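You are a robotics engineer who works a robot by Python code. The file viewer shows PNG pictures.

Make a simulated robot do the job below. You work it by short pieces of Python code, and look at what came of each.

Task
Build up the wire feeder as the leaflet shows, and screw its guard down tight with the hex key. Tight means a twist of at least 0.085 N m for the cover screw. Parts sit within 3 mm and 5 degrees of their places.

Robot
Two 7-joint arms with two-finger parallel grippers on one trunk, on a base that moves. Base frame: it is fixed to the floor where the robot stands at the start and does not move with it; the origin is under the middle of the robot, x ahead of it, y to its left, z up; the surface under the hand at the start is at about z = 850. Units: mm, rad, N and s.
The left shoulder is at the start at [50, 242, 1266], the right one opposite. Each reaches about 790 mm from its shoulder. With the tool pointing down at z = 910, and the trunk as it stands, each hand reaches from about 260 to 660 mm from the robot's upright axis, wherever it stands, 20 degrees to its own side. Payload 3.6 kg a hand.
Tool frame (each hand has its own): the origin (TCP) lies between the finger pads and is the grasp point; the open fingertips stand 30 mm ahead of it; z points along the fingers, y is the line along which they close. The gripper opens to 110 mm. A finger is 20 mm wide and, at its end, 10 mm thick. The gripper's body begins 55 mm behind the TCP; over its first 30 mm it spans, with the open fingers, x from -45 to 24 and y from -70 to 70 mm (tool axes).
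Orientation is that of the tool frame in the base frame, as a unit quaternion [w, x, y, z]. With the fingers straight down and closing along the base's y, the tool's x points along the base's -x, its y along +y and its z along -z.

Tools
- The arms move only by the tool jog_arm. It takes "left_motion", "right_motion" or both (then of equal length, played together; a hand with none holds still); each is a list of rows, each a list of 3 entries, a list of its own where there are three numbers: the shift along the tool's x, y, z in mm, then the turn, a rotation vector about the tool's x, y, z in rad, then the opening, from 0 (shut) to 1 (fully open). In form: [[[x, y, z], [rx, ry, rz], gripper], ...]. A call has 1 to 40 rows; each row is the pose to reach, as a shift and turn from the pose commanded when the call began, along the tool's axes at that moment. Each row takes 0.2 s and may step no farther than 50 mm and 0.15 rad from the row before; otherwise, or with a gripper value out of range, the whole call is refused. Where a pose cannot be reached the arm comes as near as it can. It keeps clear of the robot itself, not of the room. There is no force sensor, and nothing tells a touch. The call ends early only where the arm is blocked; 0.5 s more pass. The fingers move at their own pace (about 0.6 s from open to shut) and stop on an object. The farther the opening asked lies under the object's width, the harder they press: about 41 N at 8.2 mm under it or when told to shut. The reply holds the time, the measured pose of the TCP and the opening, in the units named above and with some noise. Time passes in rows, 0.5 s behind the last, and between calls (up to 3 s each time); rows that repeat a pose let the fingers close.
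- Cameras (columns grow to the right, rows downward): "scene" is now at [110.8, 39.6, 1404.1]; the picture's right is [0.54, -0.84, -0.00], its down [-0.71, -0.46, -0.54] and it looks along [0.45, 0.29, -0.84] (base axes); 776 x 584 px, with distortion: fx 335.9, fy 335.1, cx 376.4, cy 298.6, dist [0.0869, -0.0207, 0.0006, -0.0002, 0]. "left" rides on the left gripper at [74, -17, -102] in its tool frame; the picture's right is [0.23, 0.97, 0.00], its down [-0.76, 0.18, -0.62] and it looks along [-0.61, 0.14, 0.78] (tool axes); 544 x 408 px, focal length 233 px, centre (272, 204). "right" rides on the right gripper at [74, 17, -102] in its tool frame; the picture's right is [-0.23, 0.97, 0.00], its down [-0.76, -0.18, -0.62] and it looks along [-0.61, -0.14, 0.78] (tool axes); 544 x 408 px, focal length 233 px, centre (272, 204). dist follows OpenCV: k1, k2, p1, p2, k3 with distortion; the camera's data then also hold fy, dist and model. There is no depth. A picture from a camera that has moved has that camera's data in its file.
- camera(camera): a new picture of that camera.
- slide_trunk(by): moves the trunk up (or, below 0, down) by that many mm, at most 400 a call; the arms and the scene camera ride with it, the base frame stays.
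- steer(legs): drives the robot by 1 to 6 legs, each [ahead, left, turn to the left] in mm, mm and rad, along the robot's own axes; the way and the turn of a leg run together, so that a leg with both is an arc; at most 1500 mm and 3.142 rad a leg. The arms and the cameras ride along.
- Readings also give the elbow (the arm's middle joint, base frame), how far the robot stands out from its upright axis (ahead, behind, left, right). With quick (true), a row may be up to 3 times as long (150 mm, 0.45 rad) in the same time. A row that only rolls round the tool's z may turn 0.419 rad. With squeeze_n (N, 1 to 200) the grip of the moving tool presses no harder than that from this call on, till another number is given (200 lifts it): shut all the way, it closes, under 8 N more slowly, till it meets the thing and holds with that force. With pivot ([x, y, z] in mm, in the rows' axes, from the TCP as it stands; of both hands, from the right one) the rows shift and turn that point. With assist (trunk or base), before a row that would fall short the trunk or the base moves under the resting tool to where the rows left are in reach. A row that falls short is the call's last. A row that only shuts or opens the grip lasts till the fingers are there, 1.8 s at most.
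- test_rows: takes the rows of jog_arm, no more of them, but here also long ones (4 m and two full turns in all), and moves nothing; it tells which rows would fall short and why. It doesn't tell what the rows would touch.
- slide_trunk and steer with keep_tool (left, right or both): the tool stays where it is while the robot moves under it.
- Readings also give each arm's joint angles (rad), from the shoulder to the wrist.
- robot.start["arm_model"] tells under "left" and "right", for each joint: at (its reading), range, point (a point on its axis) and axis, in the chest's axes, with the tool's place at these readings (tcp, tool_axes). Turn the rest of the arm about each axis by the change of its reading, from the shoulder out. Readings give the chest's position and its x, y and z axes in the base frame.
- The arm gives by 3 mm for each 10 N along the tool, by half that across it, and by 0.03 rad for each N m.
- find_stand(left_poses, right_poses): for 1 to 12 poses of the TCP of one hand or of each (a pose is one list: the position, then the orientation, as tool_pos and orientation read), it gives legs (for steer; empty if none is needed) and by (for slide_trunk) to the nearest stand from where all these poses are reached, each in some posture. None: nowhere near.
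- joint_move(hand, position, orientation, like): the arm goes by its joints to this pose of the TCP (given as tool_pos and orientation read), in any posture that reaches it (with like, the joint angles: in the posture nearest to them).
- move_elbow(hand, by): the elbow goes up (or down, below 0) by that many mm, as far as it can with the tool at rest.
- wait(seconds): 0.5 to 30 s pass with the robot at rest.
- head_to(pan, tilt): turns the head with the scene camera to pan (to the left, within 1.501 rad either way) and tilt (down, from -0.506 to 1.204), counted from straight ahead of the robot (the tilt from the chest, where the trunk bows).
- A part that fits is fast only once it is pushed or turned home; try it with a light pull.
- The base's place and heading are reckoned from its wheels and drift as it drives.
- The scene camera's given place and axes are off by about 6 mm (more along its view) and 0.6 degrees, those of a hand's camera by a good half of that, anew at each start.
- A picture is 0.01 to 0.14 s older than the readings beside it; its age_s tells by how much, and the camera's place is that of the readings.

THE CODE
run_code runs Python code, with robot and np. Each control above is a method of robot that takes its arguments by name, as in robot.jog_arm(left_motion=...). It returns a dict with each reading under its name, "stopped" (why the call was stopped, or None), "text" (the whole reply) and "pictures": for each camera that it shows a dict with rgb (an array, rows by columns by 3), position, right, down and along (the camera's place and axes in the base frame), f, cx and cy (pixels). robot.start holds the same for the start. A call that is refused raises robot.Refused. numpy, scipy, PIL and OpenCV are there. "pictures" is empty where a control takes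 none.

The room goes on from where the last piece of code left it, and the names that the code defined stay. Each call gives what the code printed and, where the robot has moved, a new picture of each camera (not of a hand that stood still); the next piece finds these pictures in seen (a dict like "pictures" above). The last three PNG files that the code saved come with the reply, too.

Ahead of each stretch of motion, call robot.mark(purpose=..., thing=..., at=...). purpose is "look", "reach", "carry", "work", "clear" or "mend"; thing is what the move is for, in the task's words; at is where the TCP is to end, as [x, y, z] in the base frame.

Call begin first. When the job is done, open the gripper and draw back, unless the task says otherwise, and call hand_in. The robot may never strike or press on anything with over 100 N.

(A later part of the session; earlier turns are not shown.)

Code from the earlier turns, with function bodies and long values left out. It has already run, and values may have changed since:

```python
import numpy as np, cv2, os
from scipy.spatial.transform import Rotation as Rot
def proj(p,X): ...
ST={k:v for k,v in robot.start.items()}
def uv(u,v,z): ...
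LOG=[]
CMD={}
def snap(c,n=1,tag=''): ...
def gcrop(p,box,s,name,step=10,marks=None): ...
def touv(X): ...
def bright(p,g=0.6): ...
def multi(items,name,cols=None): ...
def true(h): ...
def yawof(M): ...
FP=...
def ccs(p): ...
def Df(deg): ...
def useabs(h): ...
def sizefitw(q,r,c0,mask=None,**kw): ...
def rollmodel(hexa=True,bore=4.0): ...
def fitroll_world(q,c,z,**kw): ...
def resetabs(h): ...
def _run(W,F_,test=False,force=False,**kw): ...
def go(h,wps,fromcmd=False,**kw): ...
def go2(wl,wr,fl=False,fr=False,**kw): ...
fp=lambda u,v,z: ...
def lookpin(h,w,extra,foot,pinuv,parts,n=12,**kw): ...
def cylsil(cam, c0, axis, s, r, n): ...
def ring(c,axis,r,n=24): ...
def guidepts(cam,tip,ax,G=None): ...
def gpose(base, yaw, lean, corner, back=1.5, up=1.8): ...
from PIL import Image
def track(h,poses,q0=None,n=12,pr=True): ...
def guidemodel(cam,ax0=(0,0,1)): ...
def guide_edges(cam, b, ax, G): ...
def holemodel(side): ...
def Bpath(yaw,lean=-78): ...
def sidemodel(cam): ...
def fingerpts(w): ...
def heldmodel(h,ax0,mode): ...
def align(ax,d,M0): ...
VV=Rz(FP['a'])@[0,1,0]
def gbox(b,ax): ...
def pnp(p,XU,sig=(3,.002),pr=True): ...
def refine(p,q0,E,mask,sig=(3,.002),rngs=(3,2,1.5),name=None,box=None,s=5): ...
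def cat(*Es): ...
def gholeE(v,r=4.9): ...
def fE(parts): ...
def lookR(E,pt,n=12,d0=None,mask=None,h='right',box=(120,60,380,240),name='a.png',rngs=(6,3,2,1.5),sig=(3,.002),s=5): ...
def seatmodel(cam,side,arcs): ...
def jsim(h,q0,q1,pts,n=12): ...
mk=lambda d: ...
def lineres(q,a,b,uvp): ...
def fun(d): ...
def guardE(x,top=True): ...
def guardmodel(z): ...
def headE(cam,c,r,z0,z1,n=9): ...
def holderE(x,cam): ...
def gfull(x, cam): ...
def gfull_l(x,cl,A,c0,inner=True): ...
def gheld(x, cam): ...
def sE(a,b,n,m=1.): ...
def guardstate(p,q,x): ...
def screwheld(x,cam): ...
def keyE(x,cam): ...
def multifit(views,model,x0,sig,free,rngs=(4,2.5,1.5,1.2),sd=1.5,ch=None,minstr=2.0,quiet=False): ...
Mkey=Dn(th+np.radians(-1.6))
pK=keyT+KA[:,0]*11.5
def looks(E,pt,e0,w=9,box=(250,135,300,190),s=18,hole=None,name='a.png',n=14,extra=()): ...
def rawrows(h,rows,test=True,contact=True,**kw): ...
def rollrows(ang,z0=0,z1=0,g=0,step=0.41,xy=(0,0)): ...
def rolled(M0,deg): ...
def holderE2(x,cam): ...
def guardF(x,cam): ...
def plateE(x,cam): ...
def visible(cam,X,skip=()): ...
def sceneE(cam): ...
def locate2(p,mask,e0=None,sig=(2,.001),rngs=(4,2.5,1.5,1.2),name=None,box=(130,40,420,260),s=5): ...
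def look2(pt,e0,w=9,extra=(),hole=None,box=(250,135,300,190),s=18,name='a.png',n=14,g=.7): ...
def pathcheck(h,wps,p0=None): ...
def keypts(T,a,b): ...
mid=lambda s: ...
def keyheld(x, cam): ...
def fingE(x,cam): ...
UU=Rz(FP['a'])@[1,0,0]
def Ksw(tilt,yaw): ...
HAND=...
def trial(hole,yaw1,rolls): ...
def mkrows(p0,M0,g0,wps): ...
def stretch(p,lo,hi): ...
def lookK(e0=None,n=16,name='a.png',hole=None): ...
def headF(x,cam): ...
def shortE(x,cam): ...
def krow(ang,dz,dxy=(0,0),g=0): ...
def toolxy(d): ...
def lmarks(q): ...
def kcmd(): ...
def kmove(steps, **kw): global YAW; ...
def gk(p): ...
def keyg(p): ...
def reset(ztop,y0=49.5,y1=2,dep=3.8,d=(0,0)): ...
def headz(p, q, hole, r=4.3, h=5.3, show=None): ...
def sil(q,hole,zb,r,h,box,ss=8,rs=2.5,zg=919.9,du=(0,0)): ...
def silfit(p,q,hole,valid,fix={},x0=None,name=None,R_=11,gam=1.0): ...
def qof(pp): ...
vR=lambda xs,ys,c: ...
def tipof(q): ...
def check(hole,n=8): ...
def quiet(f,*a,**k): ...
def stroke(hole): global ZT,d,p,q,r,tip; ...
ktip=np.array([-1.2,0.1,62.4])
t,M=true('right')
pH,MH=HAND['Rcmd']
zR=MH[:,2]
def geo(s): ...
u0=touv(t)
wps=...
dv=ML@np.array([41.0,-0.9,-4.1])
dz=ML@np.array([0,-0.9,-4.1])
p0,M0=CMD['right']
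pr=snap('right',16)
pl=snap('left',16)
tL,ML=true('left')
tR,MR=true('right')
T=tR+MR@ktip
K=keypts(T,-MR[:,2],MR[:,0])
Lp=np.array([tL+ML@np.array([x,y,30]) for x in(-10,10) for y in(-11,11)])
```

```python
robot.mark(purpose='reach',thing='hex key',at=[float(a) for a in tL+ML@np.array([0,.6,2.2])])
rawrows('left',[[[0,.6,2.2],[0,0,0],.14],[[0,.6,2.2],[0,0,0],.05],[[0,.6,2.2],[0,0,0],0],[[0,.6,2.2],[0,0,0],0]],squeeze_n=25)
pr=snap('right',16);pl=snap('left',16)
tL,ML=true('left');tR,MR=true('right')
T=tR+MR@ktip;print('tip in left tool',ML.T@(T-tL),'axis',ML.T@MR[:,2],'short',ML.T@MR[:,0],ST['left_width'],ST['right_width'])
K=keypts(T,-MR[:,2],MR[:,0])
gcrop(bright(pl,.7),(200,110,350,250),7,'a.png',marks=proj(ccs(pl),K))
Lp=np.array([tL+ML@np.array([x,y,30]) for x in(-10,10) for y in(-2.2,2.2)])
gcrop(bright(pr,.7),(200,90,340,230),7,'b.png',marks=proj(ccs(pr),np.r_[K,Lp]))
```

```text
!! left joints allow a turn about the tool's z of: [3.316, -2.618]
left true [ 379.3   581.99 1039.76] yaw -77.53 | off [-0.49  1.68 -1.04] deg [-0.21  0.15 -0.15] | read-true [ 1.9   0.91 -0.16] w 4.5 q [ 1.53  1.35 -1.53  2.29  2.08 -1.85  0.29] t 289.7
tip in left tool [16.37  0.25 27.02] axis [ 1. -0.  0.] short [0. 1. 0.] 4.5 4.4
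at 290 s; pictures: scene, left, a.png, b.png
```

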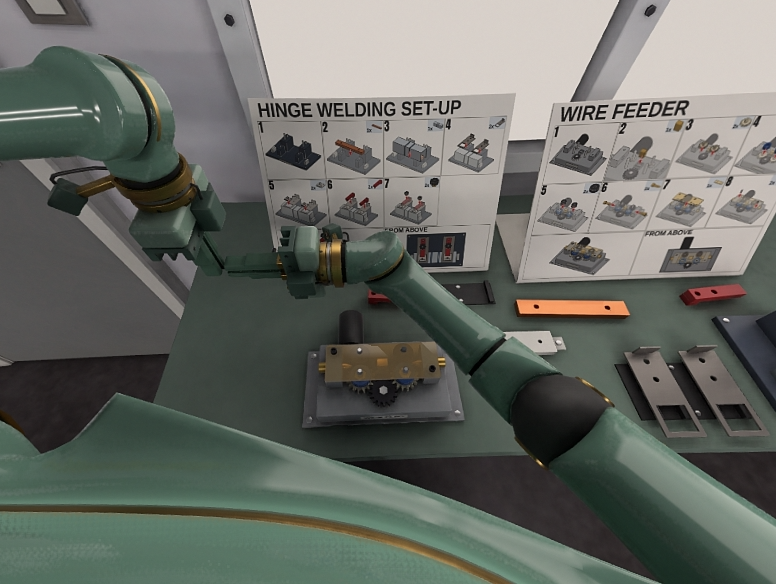

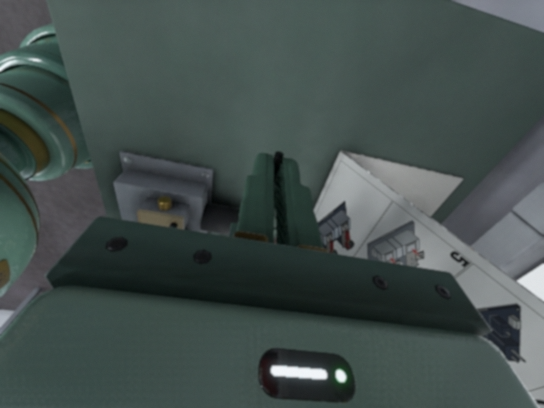

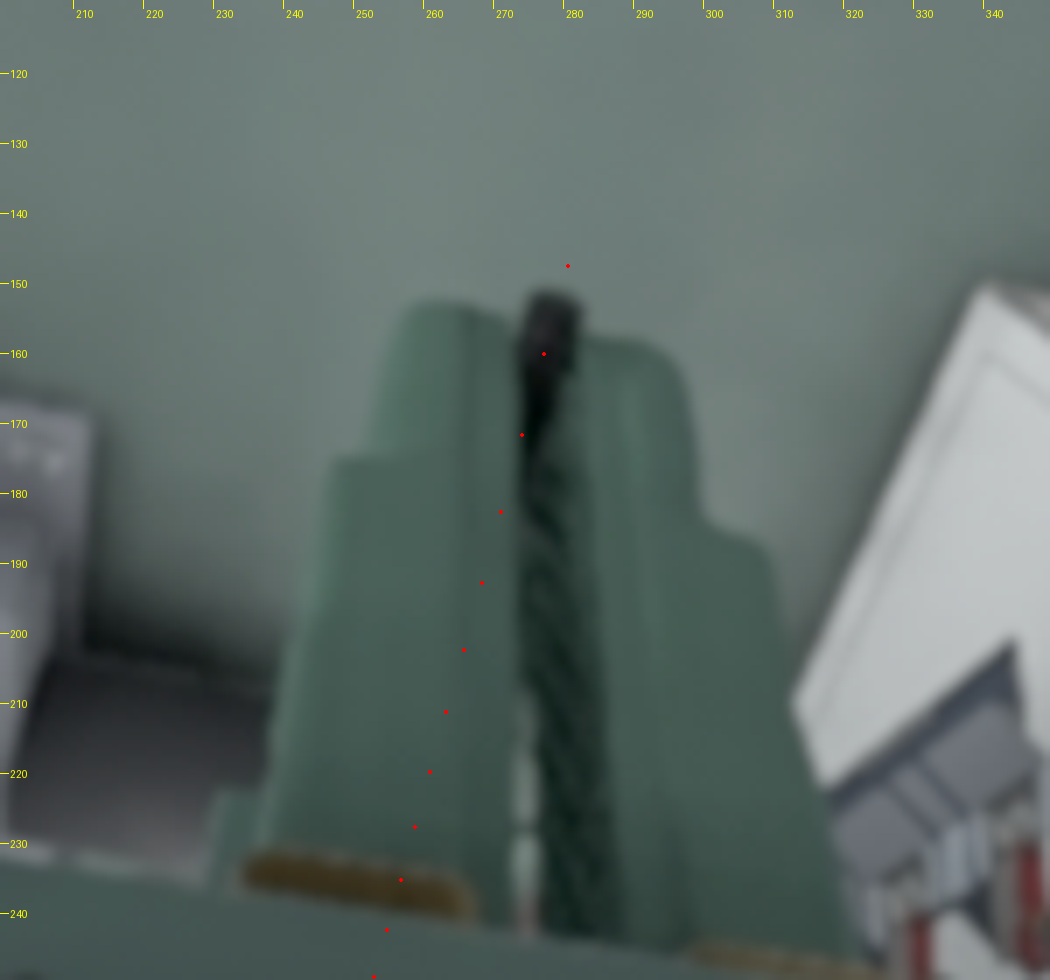

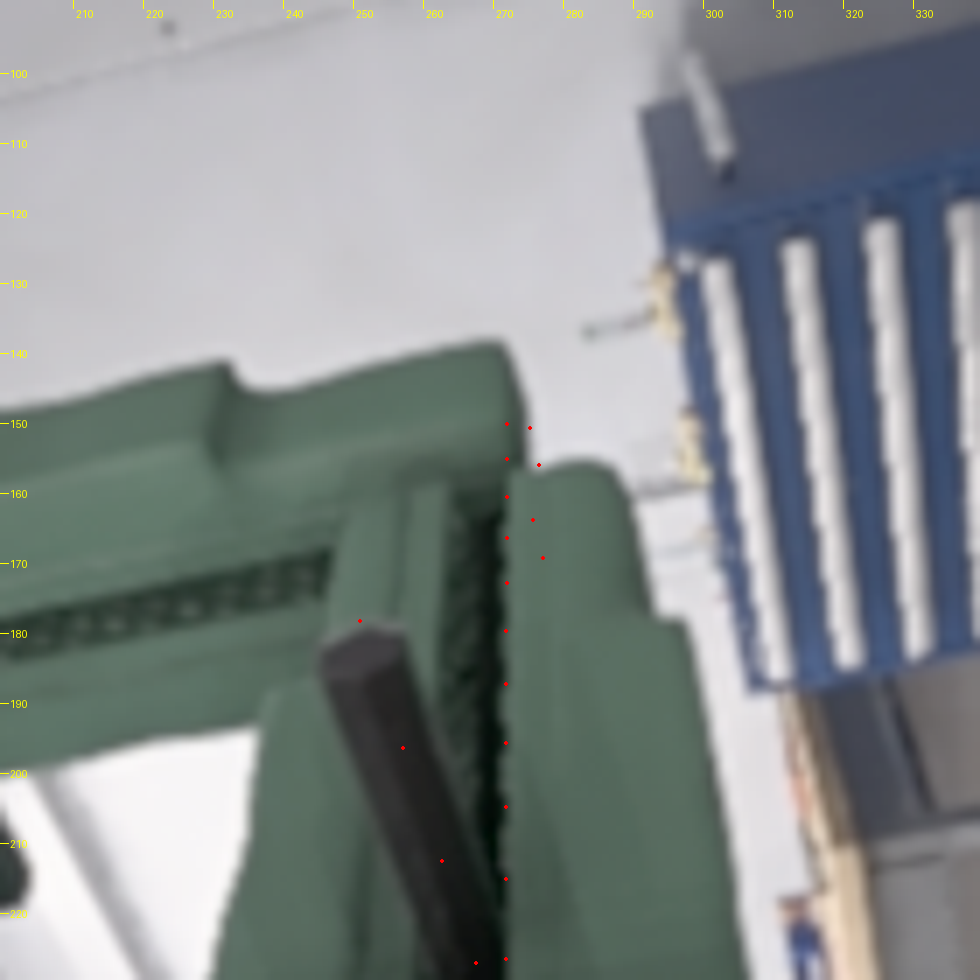

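```python
pR0,MR0=CMD['right']=true('right');zR=MR0[:,2]
Mend=MH@Rot.from_rotvec(Rot.from_matrix(MH.T@M).as_rotvec()*.5).as_matrix()
Mmid=MH@Rot.from_rotvec(Rot.from_matrix(MH.T@M).as_rotvec()*.16).as_matrix()
wr=[dict(g=.25,n=2),dict(p=pR0-14*zR,g=.28,n=1),dict(p=pR0-90*zR,g=.3,n=2),dict(p=uv(487,275,1035),M=Mmid,g=.4,n=3),dict(p=uv(455,165,1075),M=Mend,g=.5,n=5),dict(p=uv(451,152,1080),n=1)]
pP=pK+Mkey@np.array([-2.,0,0]);pP[2]=880.4
wl=[dict(n=5),dict(p=uv(494,479,1022),M=Df(-82),n=2),dict(p=uv(486,468,975),M=Df(-58),n=4),dict(p=uv(479,447,915),M=Df(-12),n=6),dict(p=pP+[0,0,12],M=Mkey,n=3)]
print(touv(pP),yawof(Mkey)-np.degrees(FP['a']))
pathcheck('right',wr);pathcheck('left',wl,true('left'))
track('right',[(w.get('p',pR0),w.get('M',MR0)) for w in wr[2:5]]);track('left',[(w['p'],w['M']) for w in wl[1:]])
go2(wl,wr,test=True)
```

```text
[477.09 441.32 880.4 ] -1.2204600838492787
1 tcp [ 501.  436. 1013.] low [525. 380. 953.] leaflet gap 64 vmax 466
2 tcp [ 501.  436. 1013.] low [525. 380. 953.] leaflet gap 64 vmax 466
3 tcp [ 501.  422. 1013.] low [525. 366. 953.] leaflet gap 64 vmax 452
4 tcp [ 501.  384. 1013.] low [524. 328. 954.] leaflet gap 64 vmax 414
5 tcp [ 501.  346. 1014.] low [524. 290. 954.] leaflet gap 64 vmax 376
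6 tcp [ 496.  322. 1021.] low [514. 261. 964.] leaflet gap 78 vmax 354
7 tcp [ 492.  299. 1028.] low [504. 233. 975.] leaflet gap 92 vmax 333
8 tcp [ 487.  275. 1035.] low [494. 206. 986.] leaflet gap 107 vmax 310
9 tcp [ 481.  253. 1043.] low [ 480.  179. 1001.] leaflet gap 126 vmax 290
10 tcp [ 474.  231. 1051.] low [ 482.  246. 1015.] leaflet gap 146 vmax 269
11 tcp [ 468.  209. 1059.] low [ 475.  220. 1022.] leaflet gap 167 vmax 247
12 tcp [ 461.  187. 1067.] low [ 467.  194. 1028.] leaflet gap 187 vmax 225
13 tcp [ 455.  165. 1075.] low [ 458.  168. 1036.] leaflet gap 203 vmax 203
14 tcp [ 451.  152. 1080.] low [ 454.  155. 1041.] leaflet gap 209 vmax 190
1 tcp [ 500.  482. 1040.] low [ 524.  491. 1010.] leaflet gap 147 vmax 581
2 tcp [ 500.  482. 1040.] low [ 524.  491. 1010.] leaflet gap 147 vmax 581
3 tcp [ 500.  482. 1040.] low [ 524.  491. 1010.] leaflet gap 147 vmax 581
4 tcp [ 500.  482. 1040.] low [ 524.  491. 1010.] leaflet gap 147 vmax 581
5 tcp [ 500.  482. 1040.] low [ 524.  491. 1010.] leaflet gap 147 vmax 581
6 tcp [ 497.  480. 1031.] low [ 521.  492. 1001.] leaflet gap 145 vmax 579
7 tcp [ 494.  479. 1022.] low [519. 472. 992.] leaflet gap 143 vmax 577
8 tcp [ 492.  476. 1010.] low [518. 472. 980.] leaflet gap 138 vmax 573
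9 tcp [490. 474. 998.] low [516. 472. 968.] leaflet gap 134 vmax 568
10 tcp [488. 471. 987.] low [514. 472. 957.] leaflet gap 130 vmax 563
11 tcp [486. 468. 975.] low [512. 472. 945.] leaflet gap 126 vmax 556
12 tcp [485. 464. 965.] low [510. 472. 935.] leaflet gap 122 vmax 545
13 tcp [484. 461. 955.] low [507. 472. 925.] leaflet gap 119 vmax 534
14 tcp [482. 458. 945.] low [505. 471. 915.] leaflet gap 117 vmax 521
15 tcp [481. 454. 935.] low [501. 471. 905.] leaflet gap 115 vmax 518
16 tcp [480. 451. 925.] low [498. 470. 895.] leaflet gap 113 vmax 515
17 tcp [479. 447. 915.] low [494. 468. 885.] leaflet gap 111 vmax 511
18 tcp [478. 445. 907.] low [492. 467. 877.] leaflet gap 109 vmax 508
19 tcp [478. 443. 900.] low [490. 466. 870.] leaflet gap 107 vmax 505
20 tcp [477. 441. 892.] low [488. 465. 862.] leaflet gap 105 vmax 502
  q [ 0.79 -0.04 -1.02  1.18 -1.36  1.15 -0.25] e 0.000 elbow [ 250.    9. 1027.] wrist [ 499.  156. 1015.]
  q [ 0.85  0.26 -1.07  1.6  -1.55  0.97  0.36] e 0.000 elbow [ 231.  -79. 1043.] wrist [ 462.   92. 1078.]
  q [ 1.19  0.59 -1.19  2.01 -1.99  1.21  1.27] e 0.000 elbow [ 223. -179. 1142.] wrist [ 407.   34. 1205.]
  q [ 1.49  1.35 -1.56  2.32  2.   -1.79  0.44] e 0.000 elbow [ 395.  749. 1240.] wrist [ 494.  479. 1212.]
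  q [ 1.4   1.29 -1.63  2.3   1.81 -1.66  0.86] e 0.000 elbow [ 405.  739. 1225.] wrist [ 486.  468. 1165.]
  q [ 1.28  1.17 -1.71  2.22  1.59 -1.53  1.7 ] e 0.000 elbow [ 425.  716. 1198.] wrist [ 479.  447. 1105.]
  q [ 1.23  1.13 -1.72  2.18  1.52 -1.48  1.89] e 0.000 elbow [ 429.  707. 1186.] wrist [ 477.  441. 1082.]
[20, 14] every row is in reach
at 290 s; pictures: scene
```

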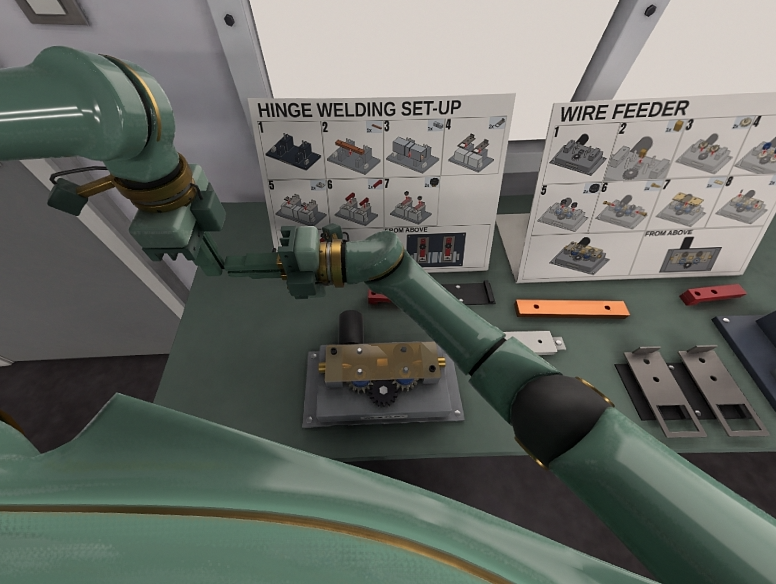

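```python
wr[0]=dict(g=.25,n=1);wr.insert(1,dict(g=.25,n=2));wl[0]=dict(n=6)
robot.mark(purpose='carry',thing='hex key back to its place on the bench',at=[float(a) for a in pP])
go2(wl,wr)
pl=snap('left',16);ps=snap('scene',8);pr=snap('right',8)
tL,ML=true('left');print(touv(tL),ST['left_width'],np.degrees(ML[:,2]))
kL=np.array([13.5,0,27.2]);K=keypts(tL+ML@kL,-ML[:,0],ML[:,1])
gcrop(bright(pl,.7),(170,90,380,260),5,'a.png',marks=proj(ccs(pl),K))
gcrop(bright(ps,.8),(150,230,330,400),6,'b.png')
```

```text
left true [366.9  538.31 896.53] yaw 11.86 | off [1.31 0.97 4.13] deg [ 0.26 -0.24  0.46] | read-true [-0.6  -0.41 -1.83] w 4.5 q [ 1.2   1.13 -1.68  2.18  1.52 -1.51  1.9 ] t 294.6
     abs residual [-0.08 -2.69  4.87]
right true [ 406.75  250.76 1077.55] yaw 145.87 | off [ 1.5   1.2  -2.45] deg [ 0.56 -0.12 -0.15] | read-true [ 0.45  0.04 -0.45] w 54.5 q [ 1.17  0.62 -1.16  2.02 -1.98  1.22  1.23] t 294.6
     abs residual [0.42 3.39 1.04]
[478.59 441.98 896.53] 4.5 [  0.23   0.26 -57.29]
at 295 s; pictures: scene, right, left, a.png, b.png
```

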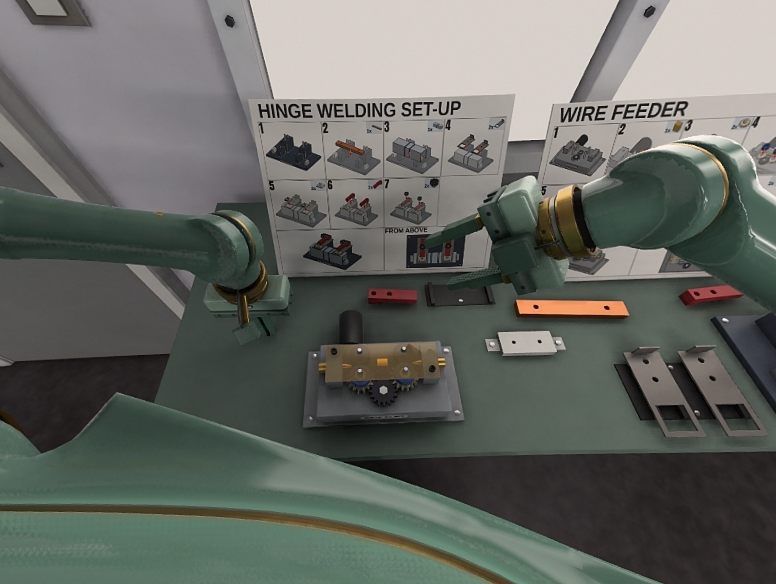

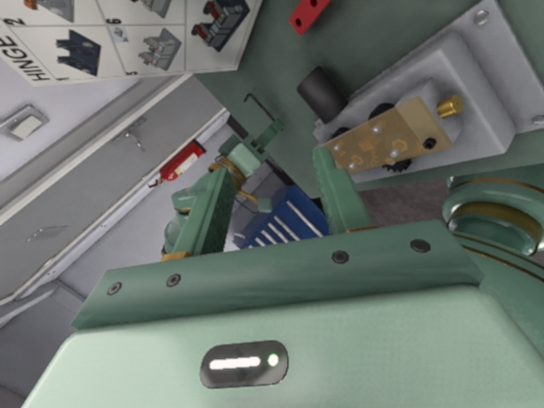

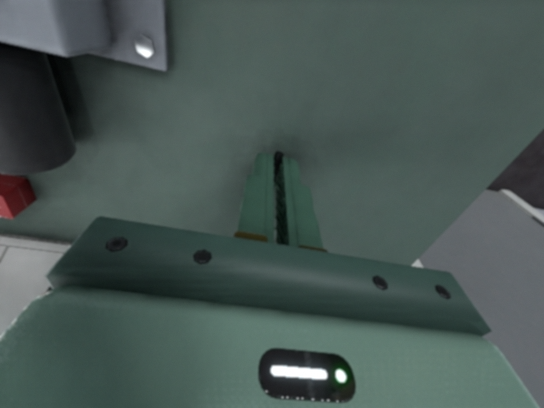

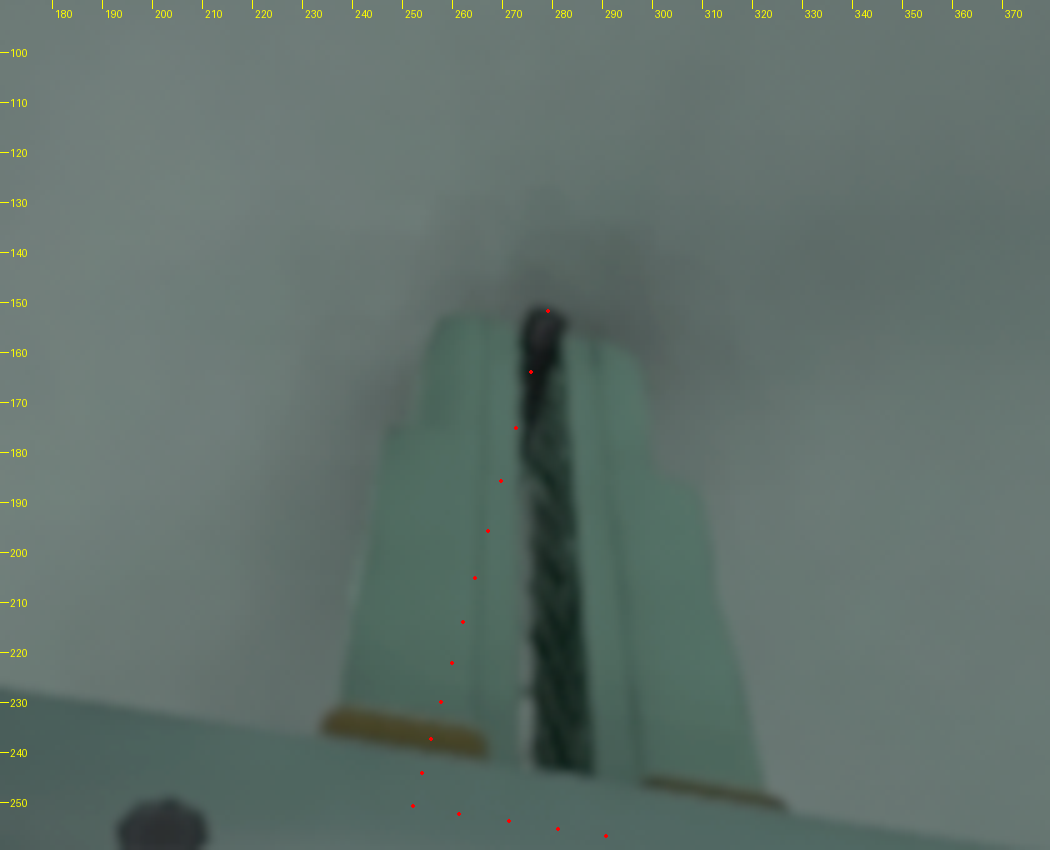

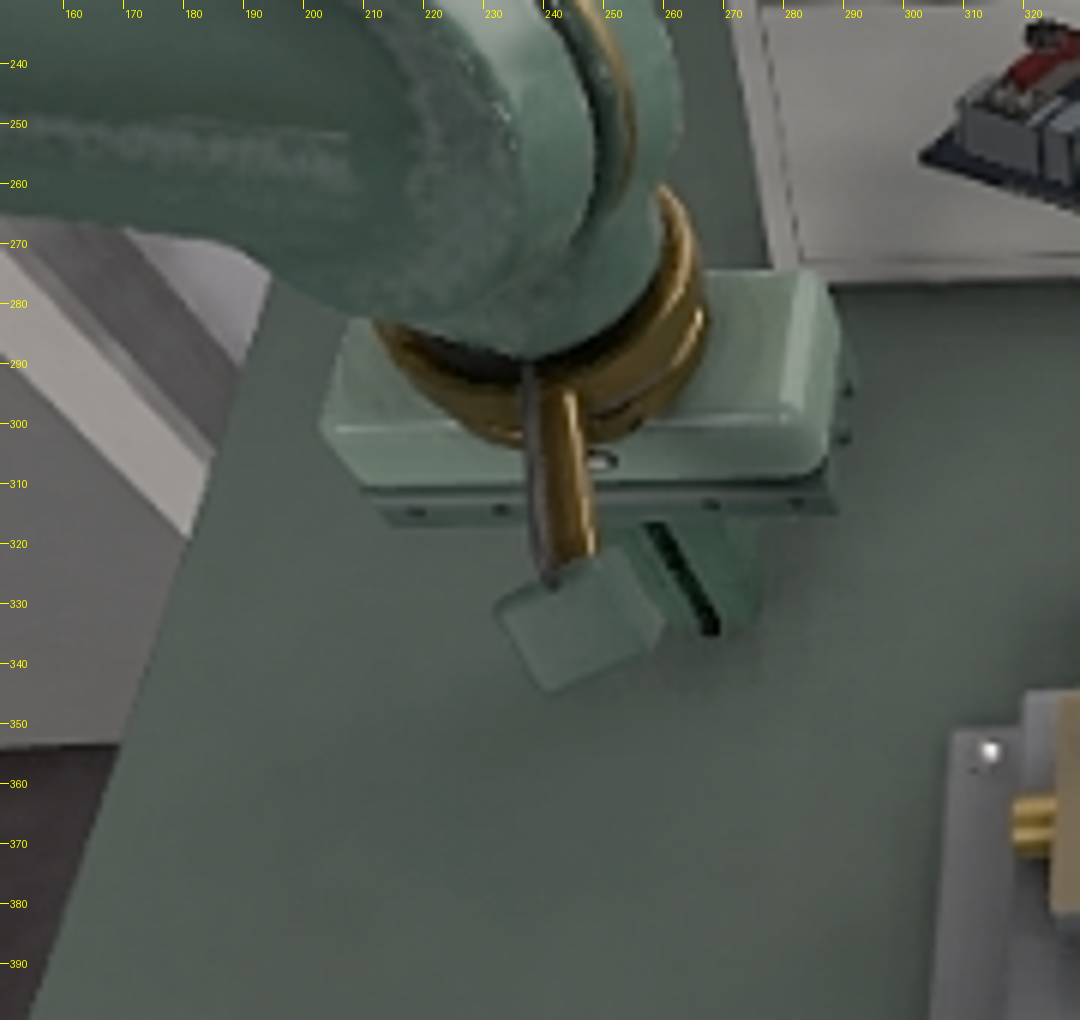

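```python
pD=pP+[0,0,-.1]
robot.mark(purpose='carry',thing='hex key back to its place on the bench',at=[float(a) for a in pD])
go('left',[dict(p=pD+[0,0,6],M=Mkey,n=1),dict(p=pD+[0,0,1.5],n=1),dict(p=pD,n=1),dict(g=.16,n=1),dict(g=.16,n=1)])
print(touv(true('left')[0]),ST['left_width'])
pl=snap('left',8)
gcrop(bright(pl,.7),(200,110,350,250),7,'a.png')
```

```text
left true [365.16 535.4  880.62] yaw 11.21 | off [-0.43 -1.94  0.32] deg [ 0.08 -0.07 -0.19] | read-true [0.04 0.7  0.98] w 16.9 q [ 1.17  1.11 -1.69  2.15  1.49 -1.47  1.88] t 295.9
     abs residual [-0.43 -4.79  5.2 ]
[476.24 439.53 880.62] 16.9
at 296 s; pictures: scene, left, a.png
```

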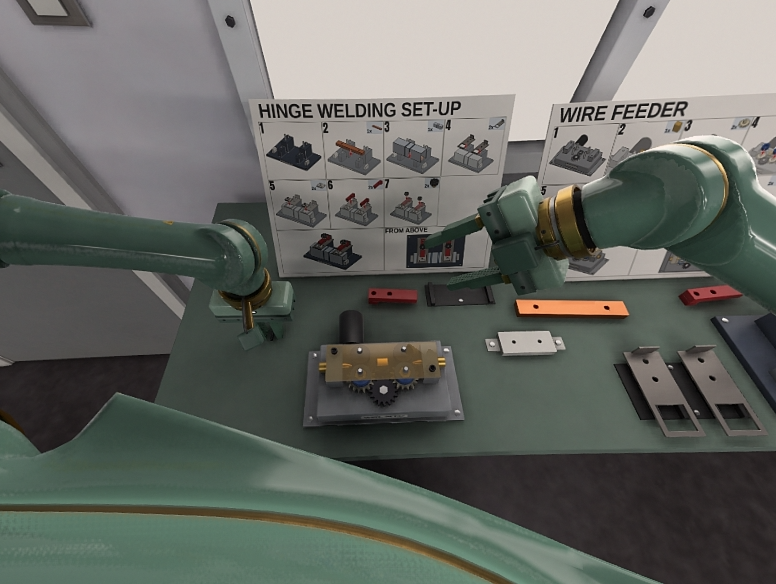

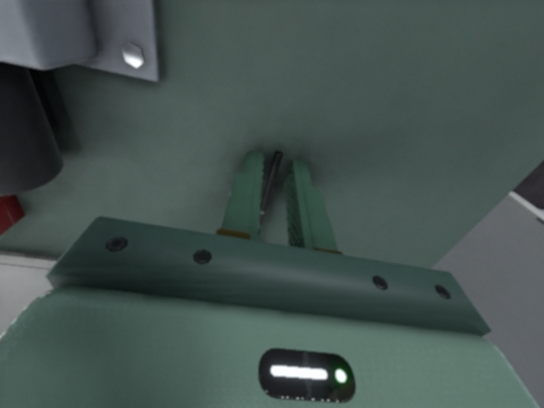

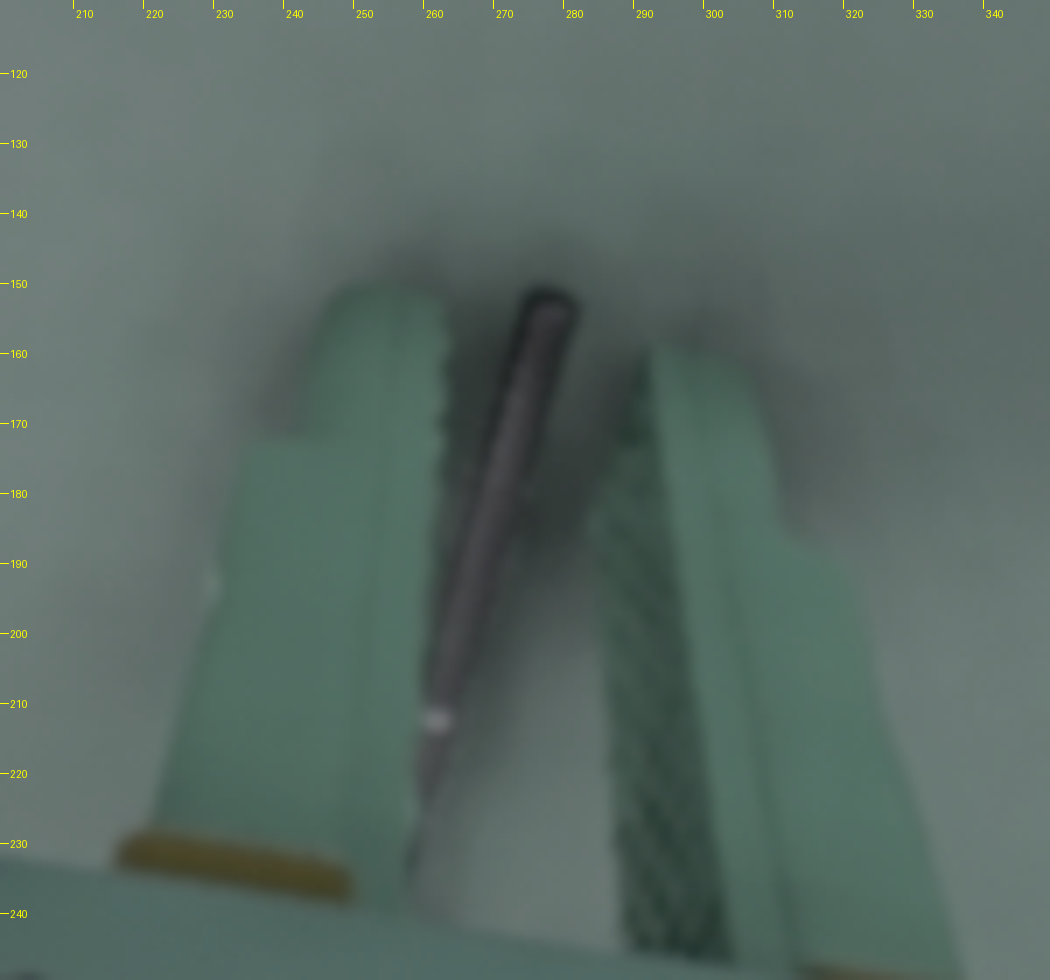

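```python
tL,ML=true('left');pE=uv(488,490,1005)
robot.mark(purpose='clear',thing='hex key',at=[float(a) for a in pE])
go('left',[dict(p=tL+[0,0,22],g=.2,n=1),dict(p=uv(480,452,945),g=.35,n=1),dict(p=uv(486,478,985),g=.5,n=1),dict(p=pE,g=.5,n=1)])
ps=snap('scene',24);pl=snap('left',16);pr=snap('right',16)
gcrop(bright(ps,.75),(290,300,480,440),9,'a.png')
gcrop(bright(ps,.8),(200,240,560,460),4,'b.png')
print([(a['id'],a['st']['clock']) for a in LOG if a['cam']=='scene'])
```

```text
left true [ 363.97  586.52 1002.26] yaw 11.35 | off [-1.3  -0.7  -2.74] deg [-0.08  0.01  0.14] | read-true [0.63 1.08 1.14] w 55.1 q [ 1.41  1.38 -1.56  2.33  1.9  -1.72  1.8 ] t 297.1
     abs residual [-2.79 -4.56  2.08]
[(0, 0.0), (3, 3.2), (4, 3.2), (5, 5.0), (8, 8.7), (12, 17.6), (32, 38.3), (69, 79.8), (78, 86.3), (89, 104.4), (94, 112.9), (97, 118.8), (113, 139.9), (124, 156.4), (126, 161.6), (128, 163.4), (131, 170.9), (183, 286.3), (189, 294.6), (192, 297.1)]
at 297 s; pictures: scene, left, a.png, b.png
```

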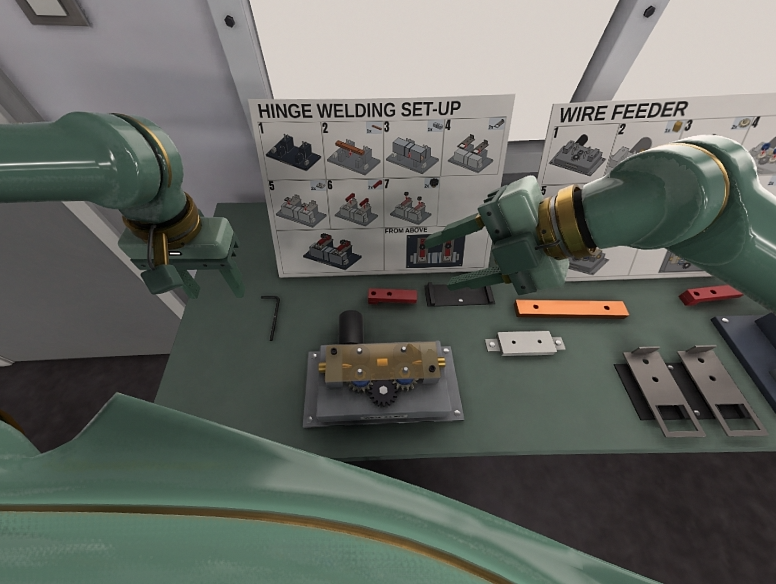

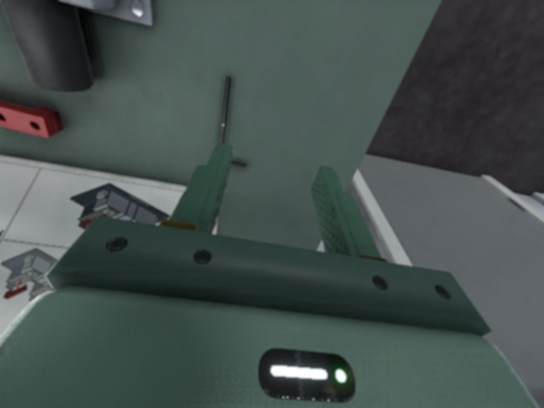

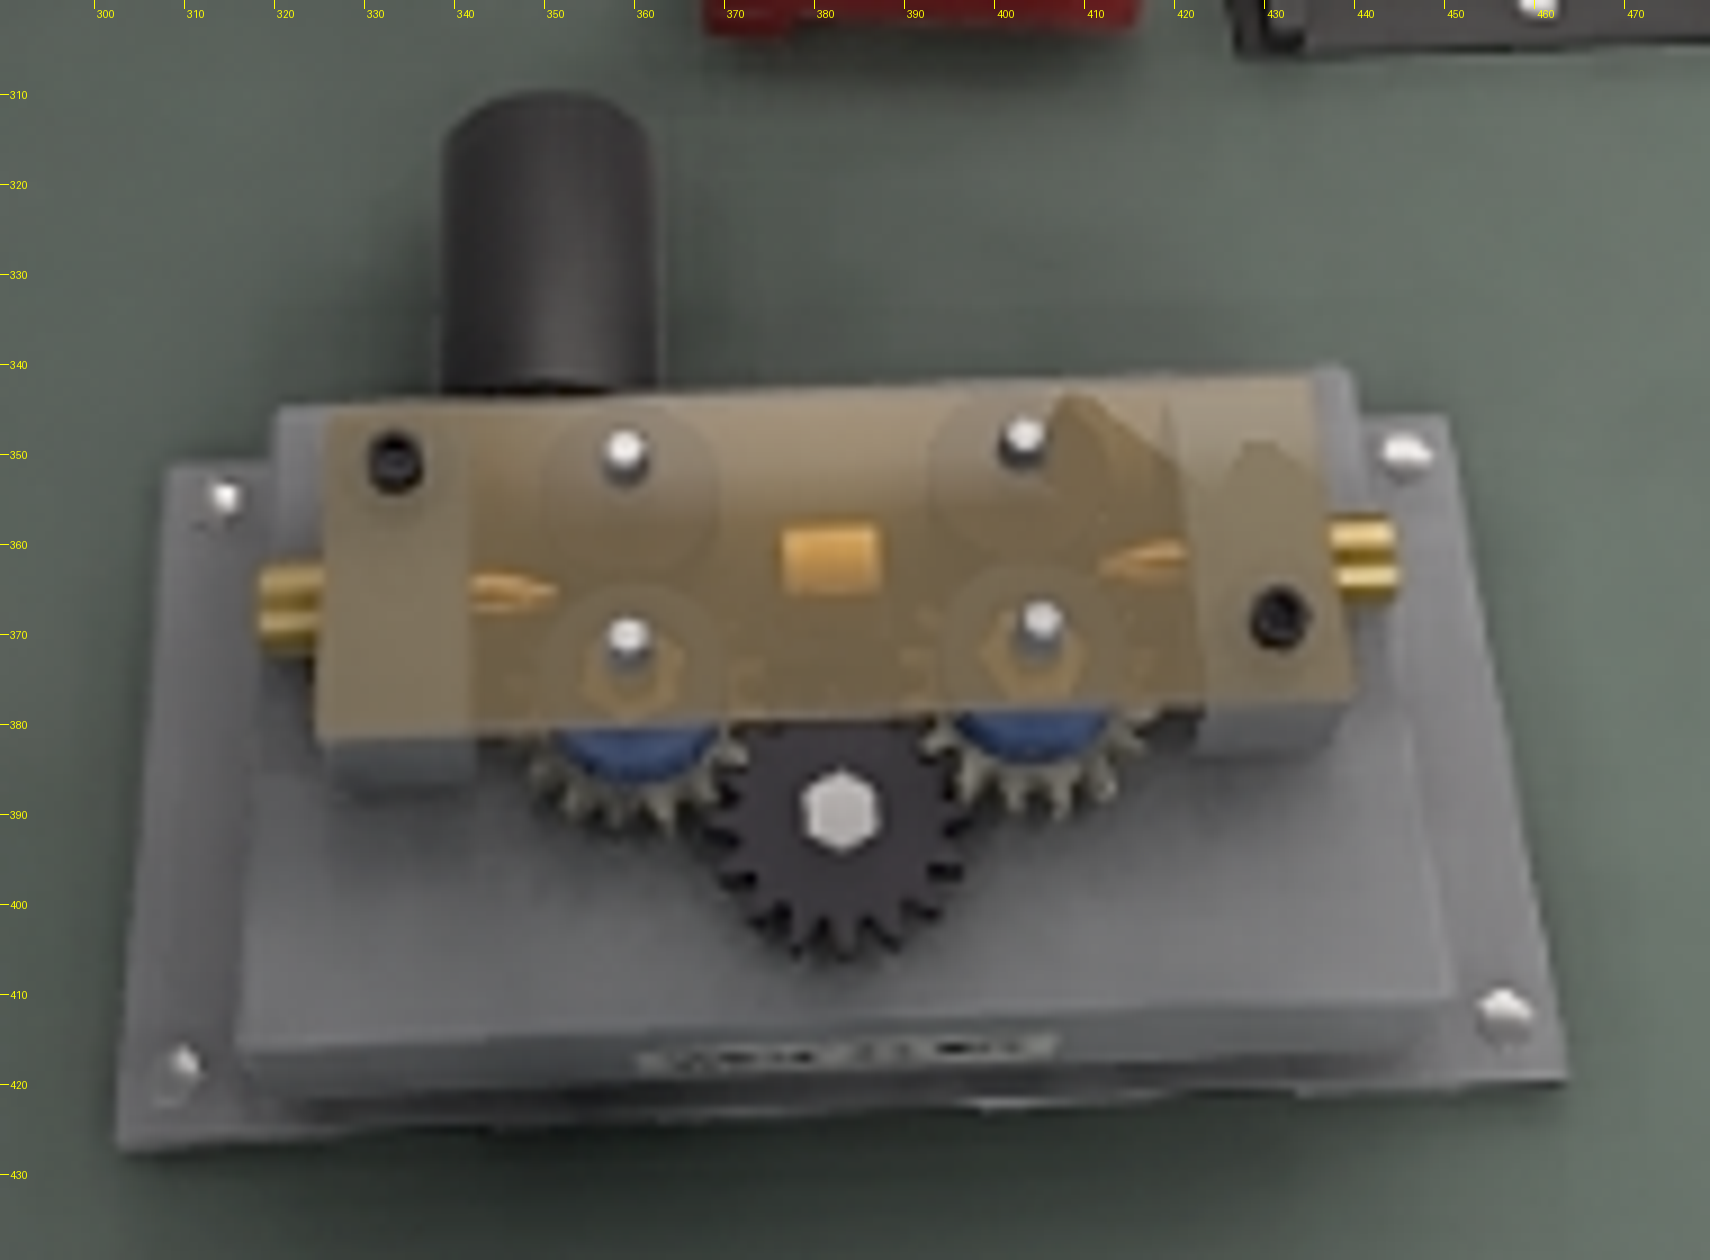

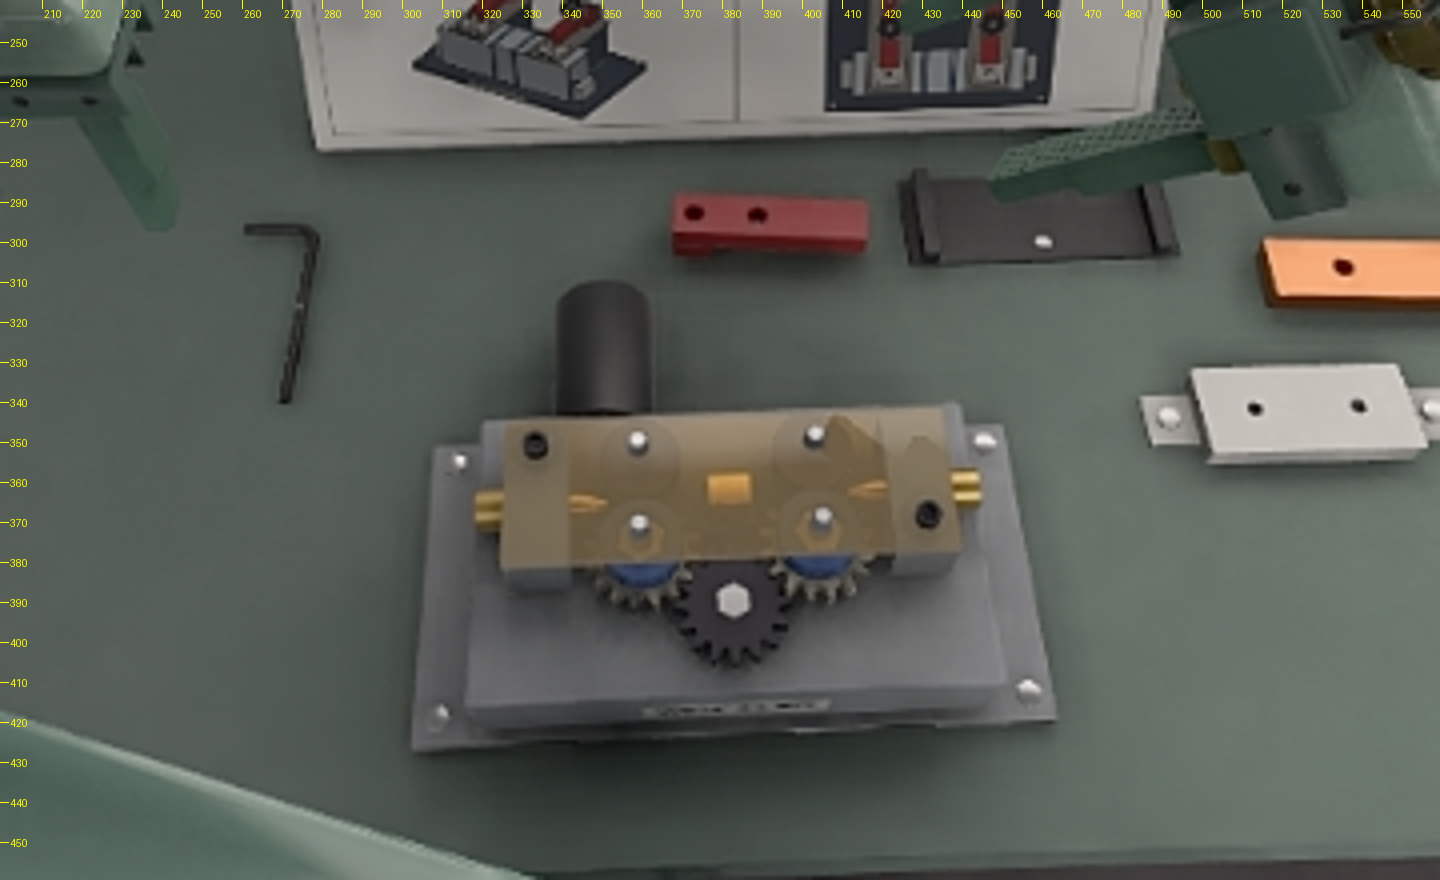

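```python
for i in (0,3,5,8,12,32): print(i,LOG[i]['position'].round(0),LOG[i]['along'].round(2))
def topdown(p,u0=280,u1=640,v0=-350,v1=560,z=852,s=1.6):
    us,vs=np.meshgrid(np.arange(u1,u0,-1/s),np.arange(v1,v0,-1/s),indexing='ij');o=uv(0,0,z);X=o+us[...,None]*UU+vs[...,None]*VV
    U=proj(ccs(p),X.reshape(-1,3)).reshape(*us.shape,2).astype(np.float32);return cv2.remap(bright(p,.8)['rgb'],U[...,0],U[...,1],cv2.INTER_CUBIC)
Image.fromarray(np.concatenate([topdown(LOG[i]) for i in(4,8)]+[topdown(ps)],0)).save('a.png')
multi([(bright(pr,.7),(310,80,470,180),8)],'b.png')
gcrop(bright(LOG[4],.9),(0,0,776,584),2,'c.png')
```

```text
0 [ 111.   40. 1404.] [ 0.45  0.29 -0.84]
3 [ 140.  -20. 1436.] [ 0.79 -0.18 -0.58]
5 [  91.   64. 1408.] [ 0.31  0.49 -0.81]
8 [ 118.   22. 1408.] [ 0.52  0.16 -0.84]
12 [ 124.  308. 1408.] [ 0.53  0.1  -0.84]
32 [ 124.  309. 1409.] [ 0.53  0.1  -0.84]
at 297 s; pictures: a.png, b.png, c.png
```

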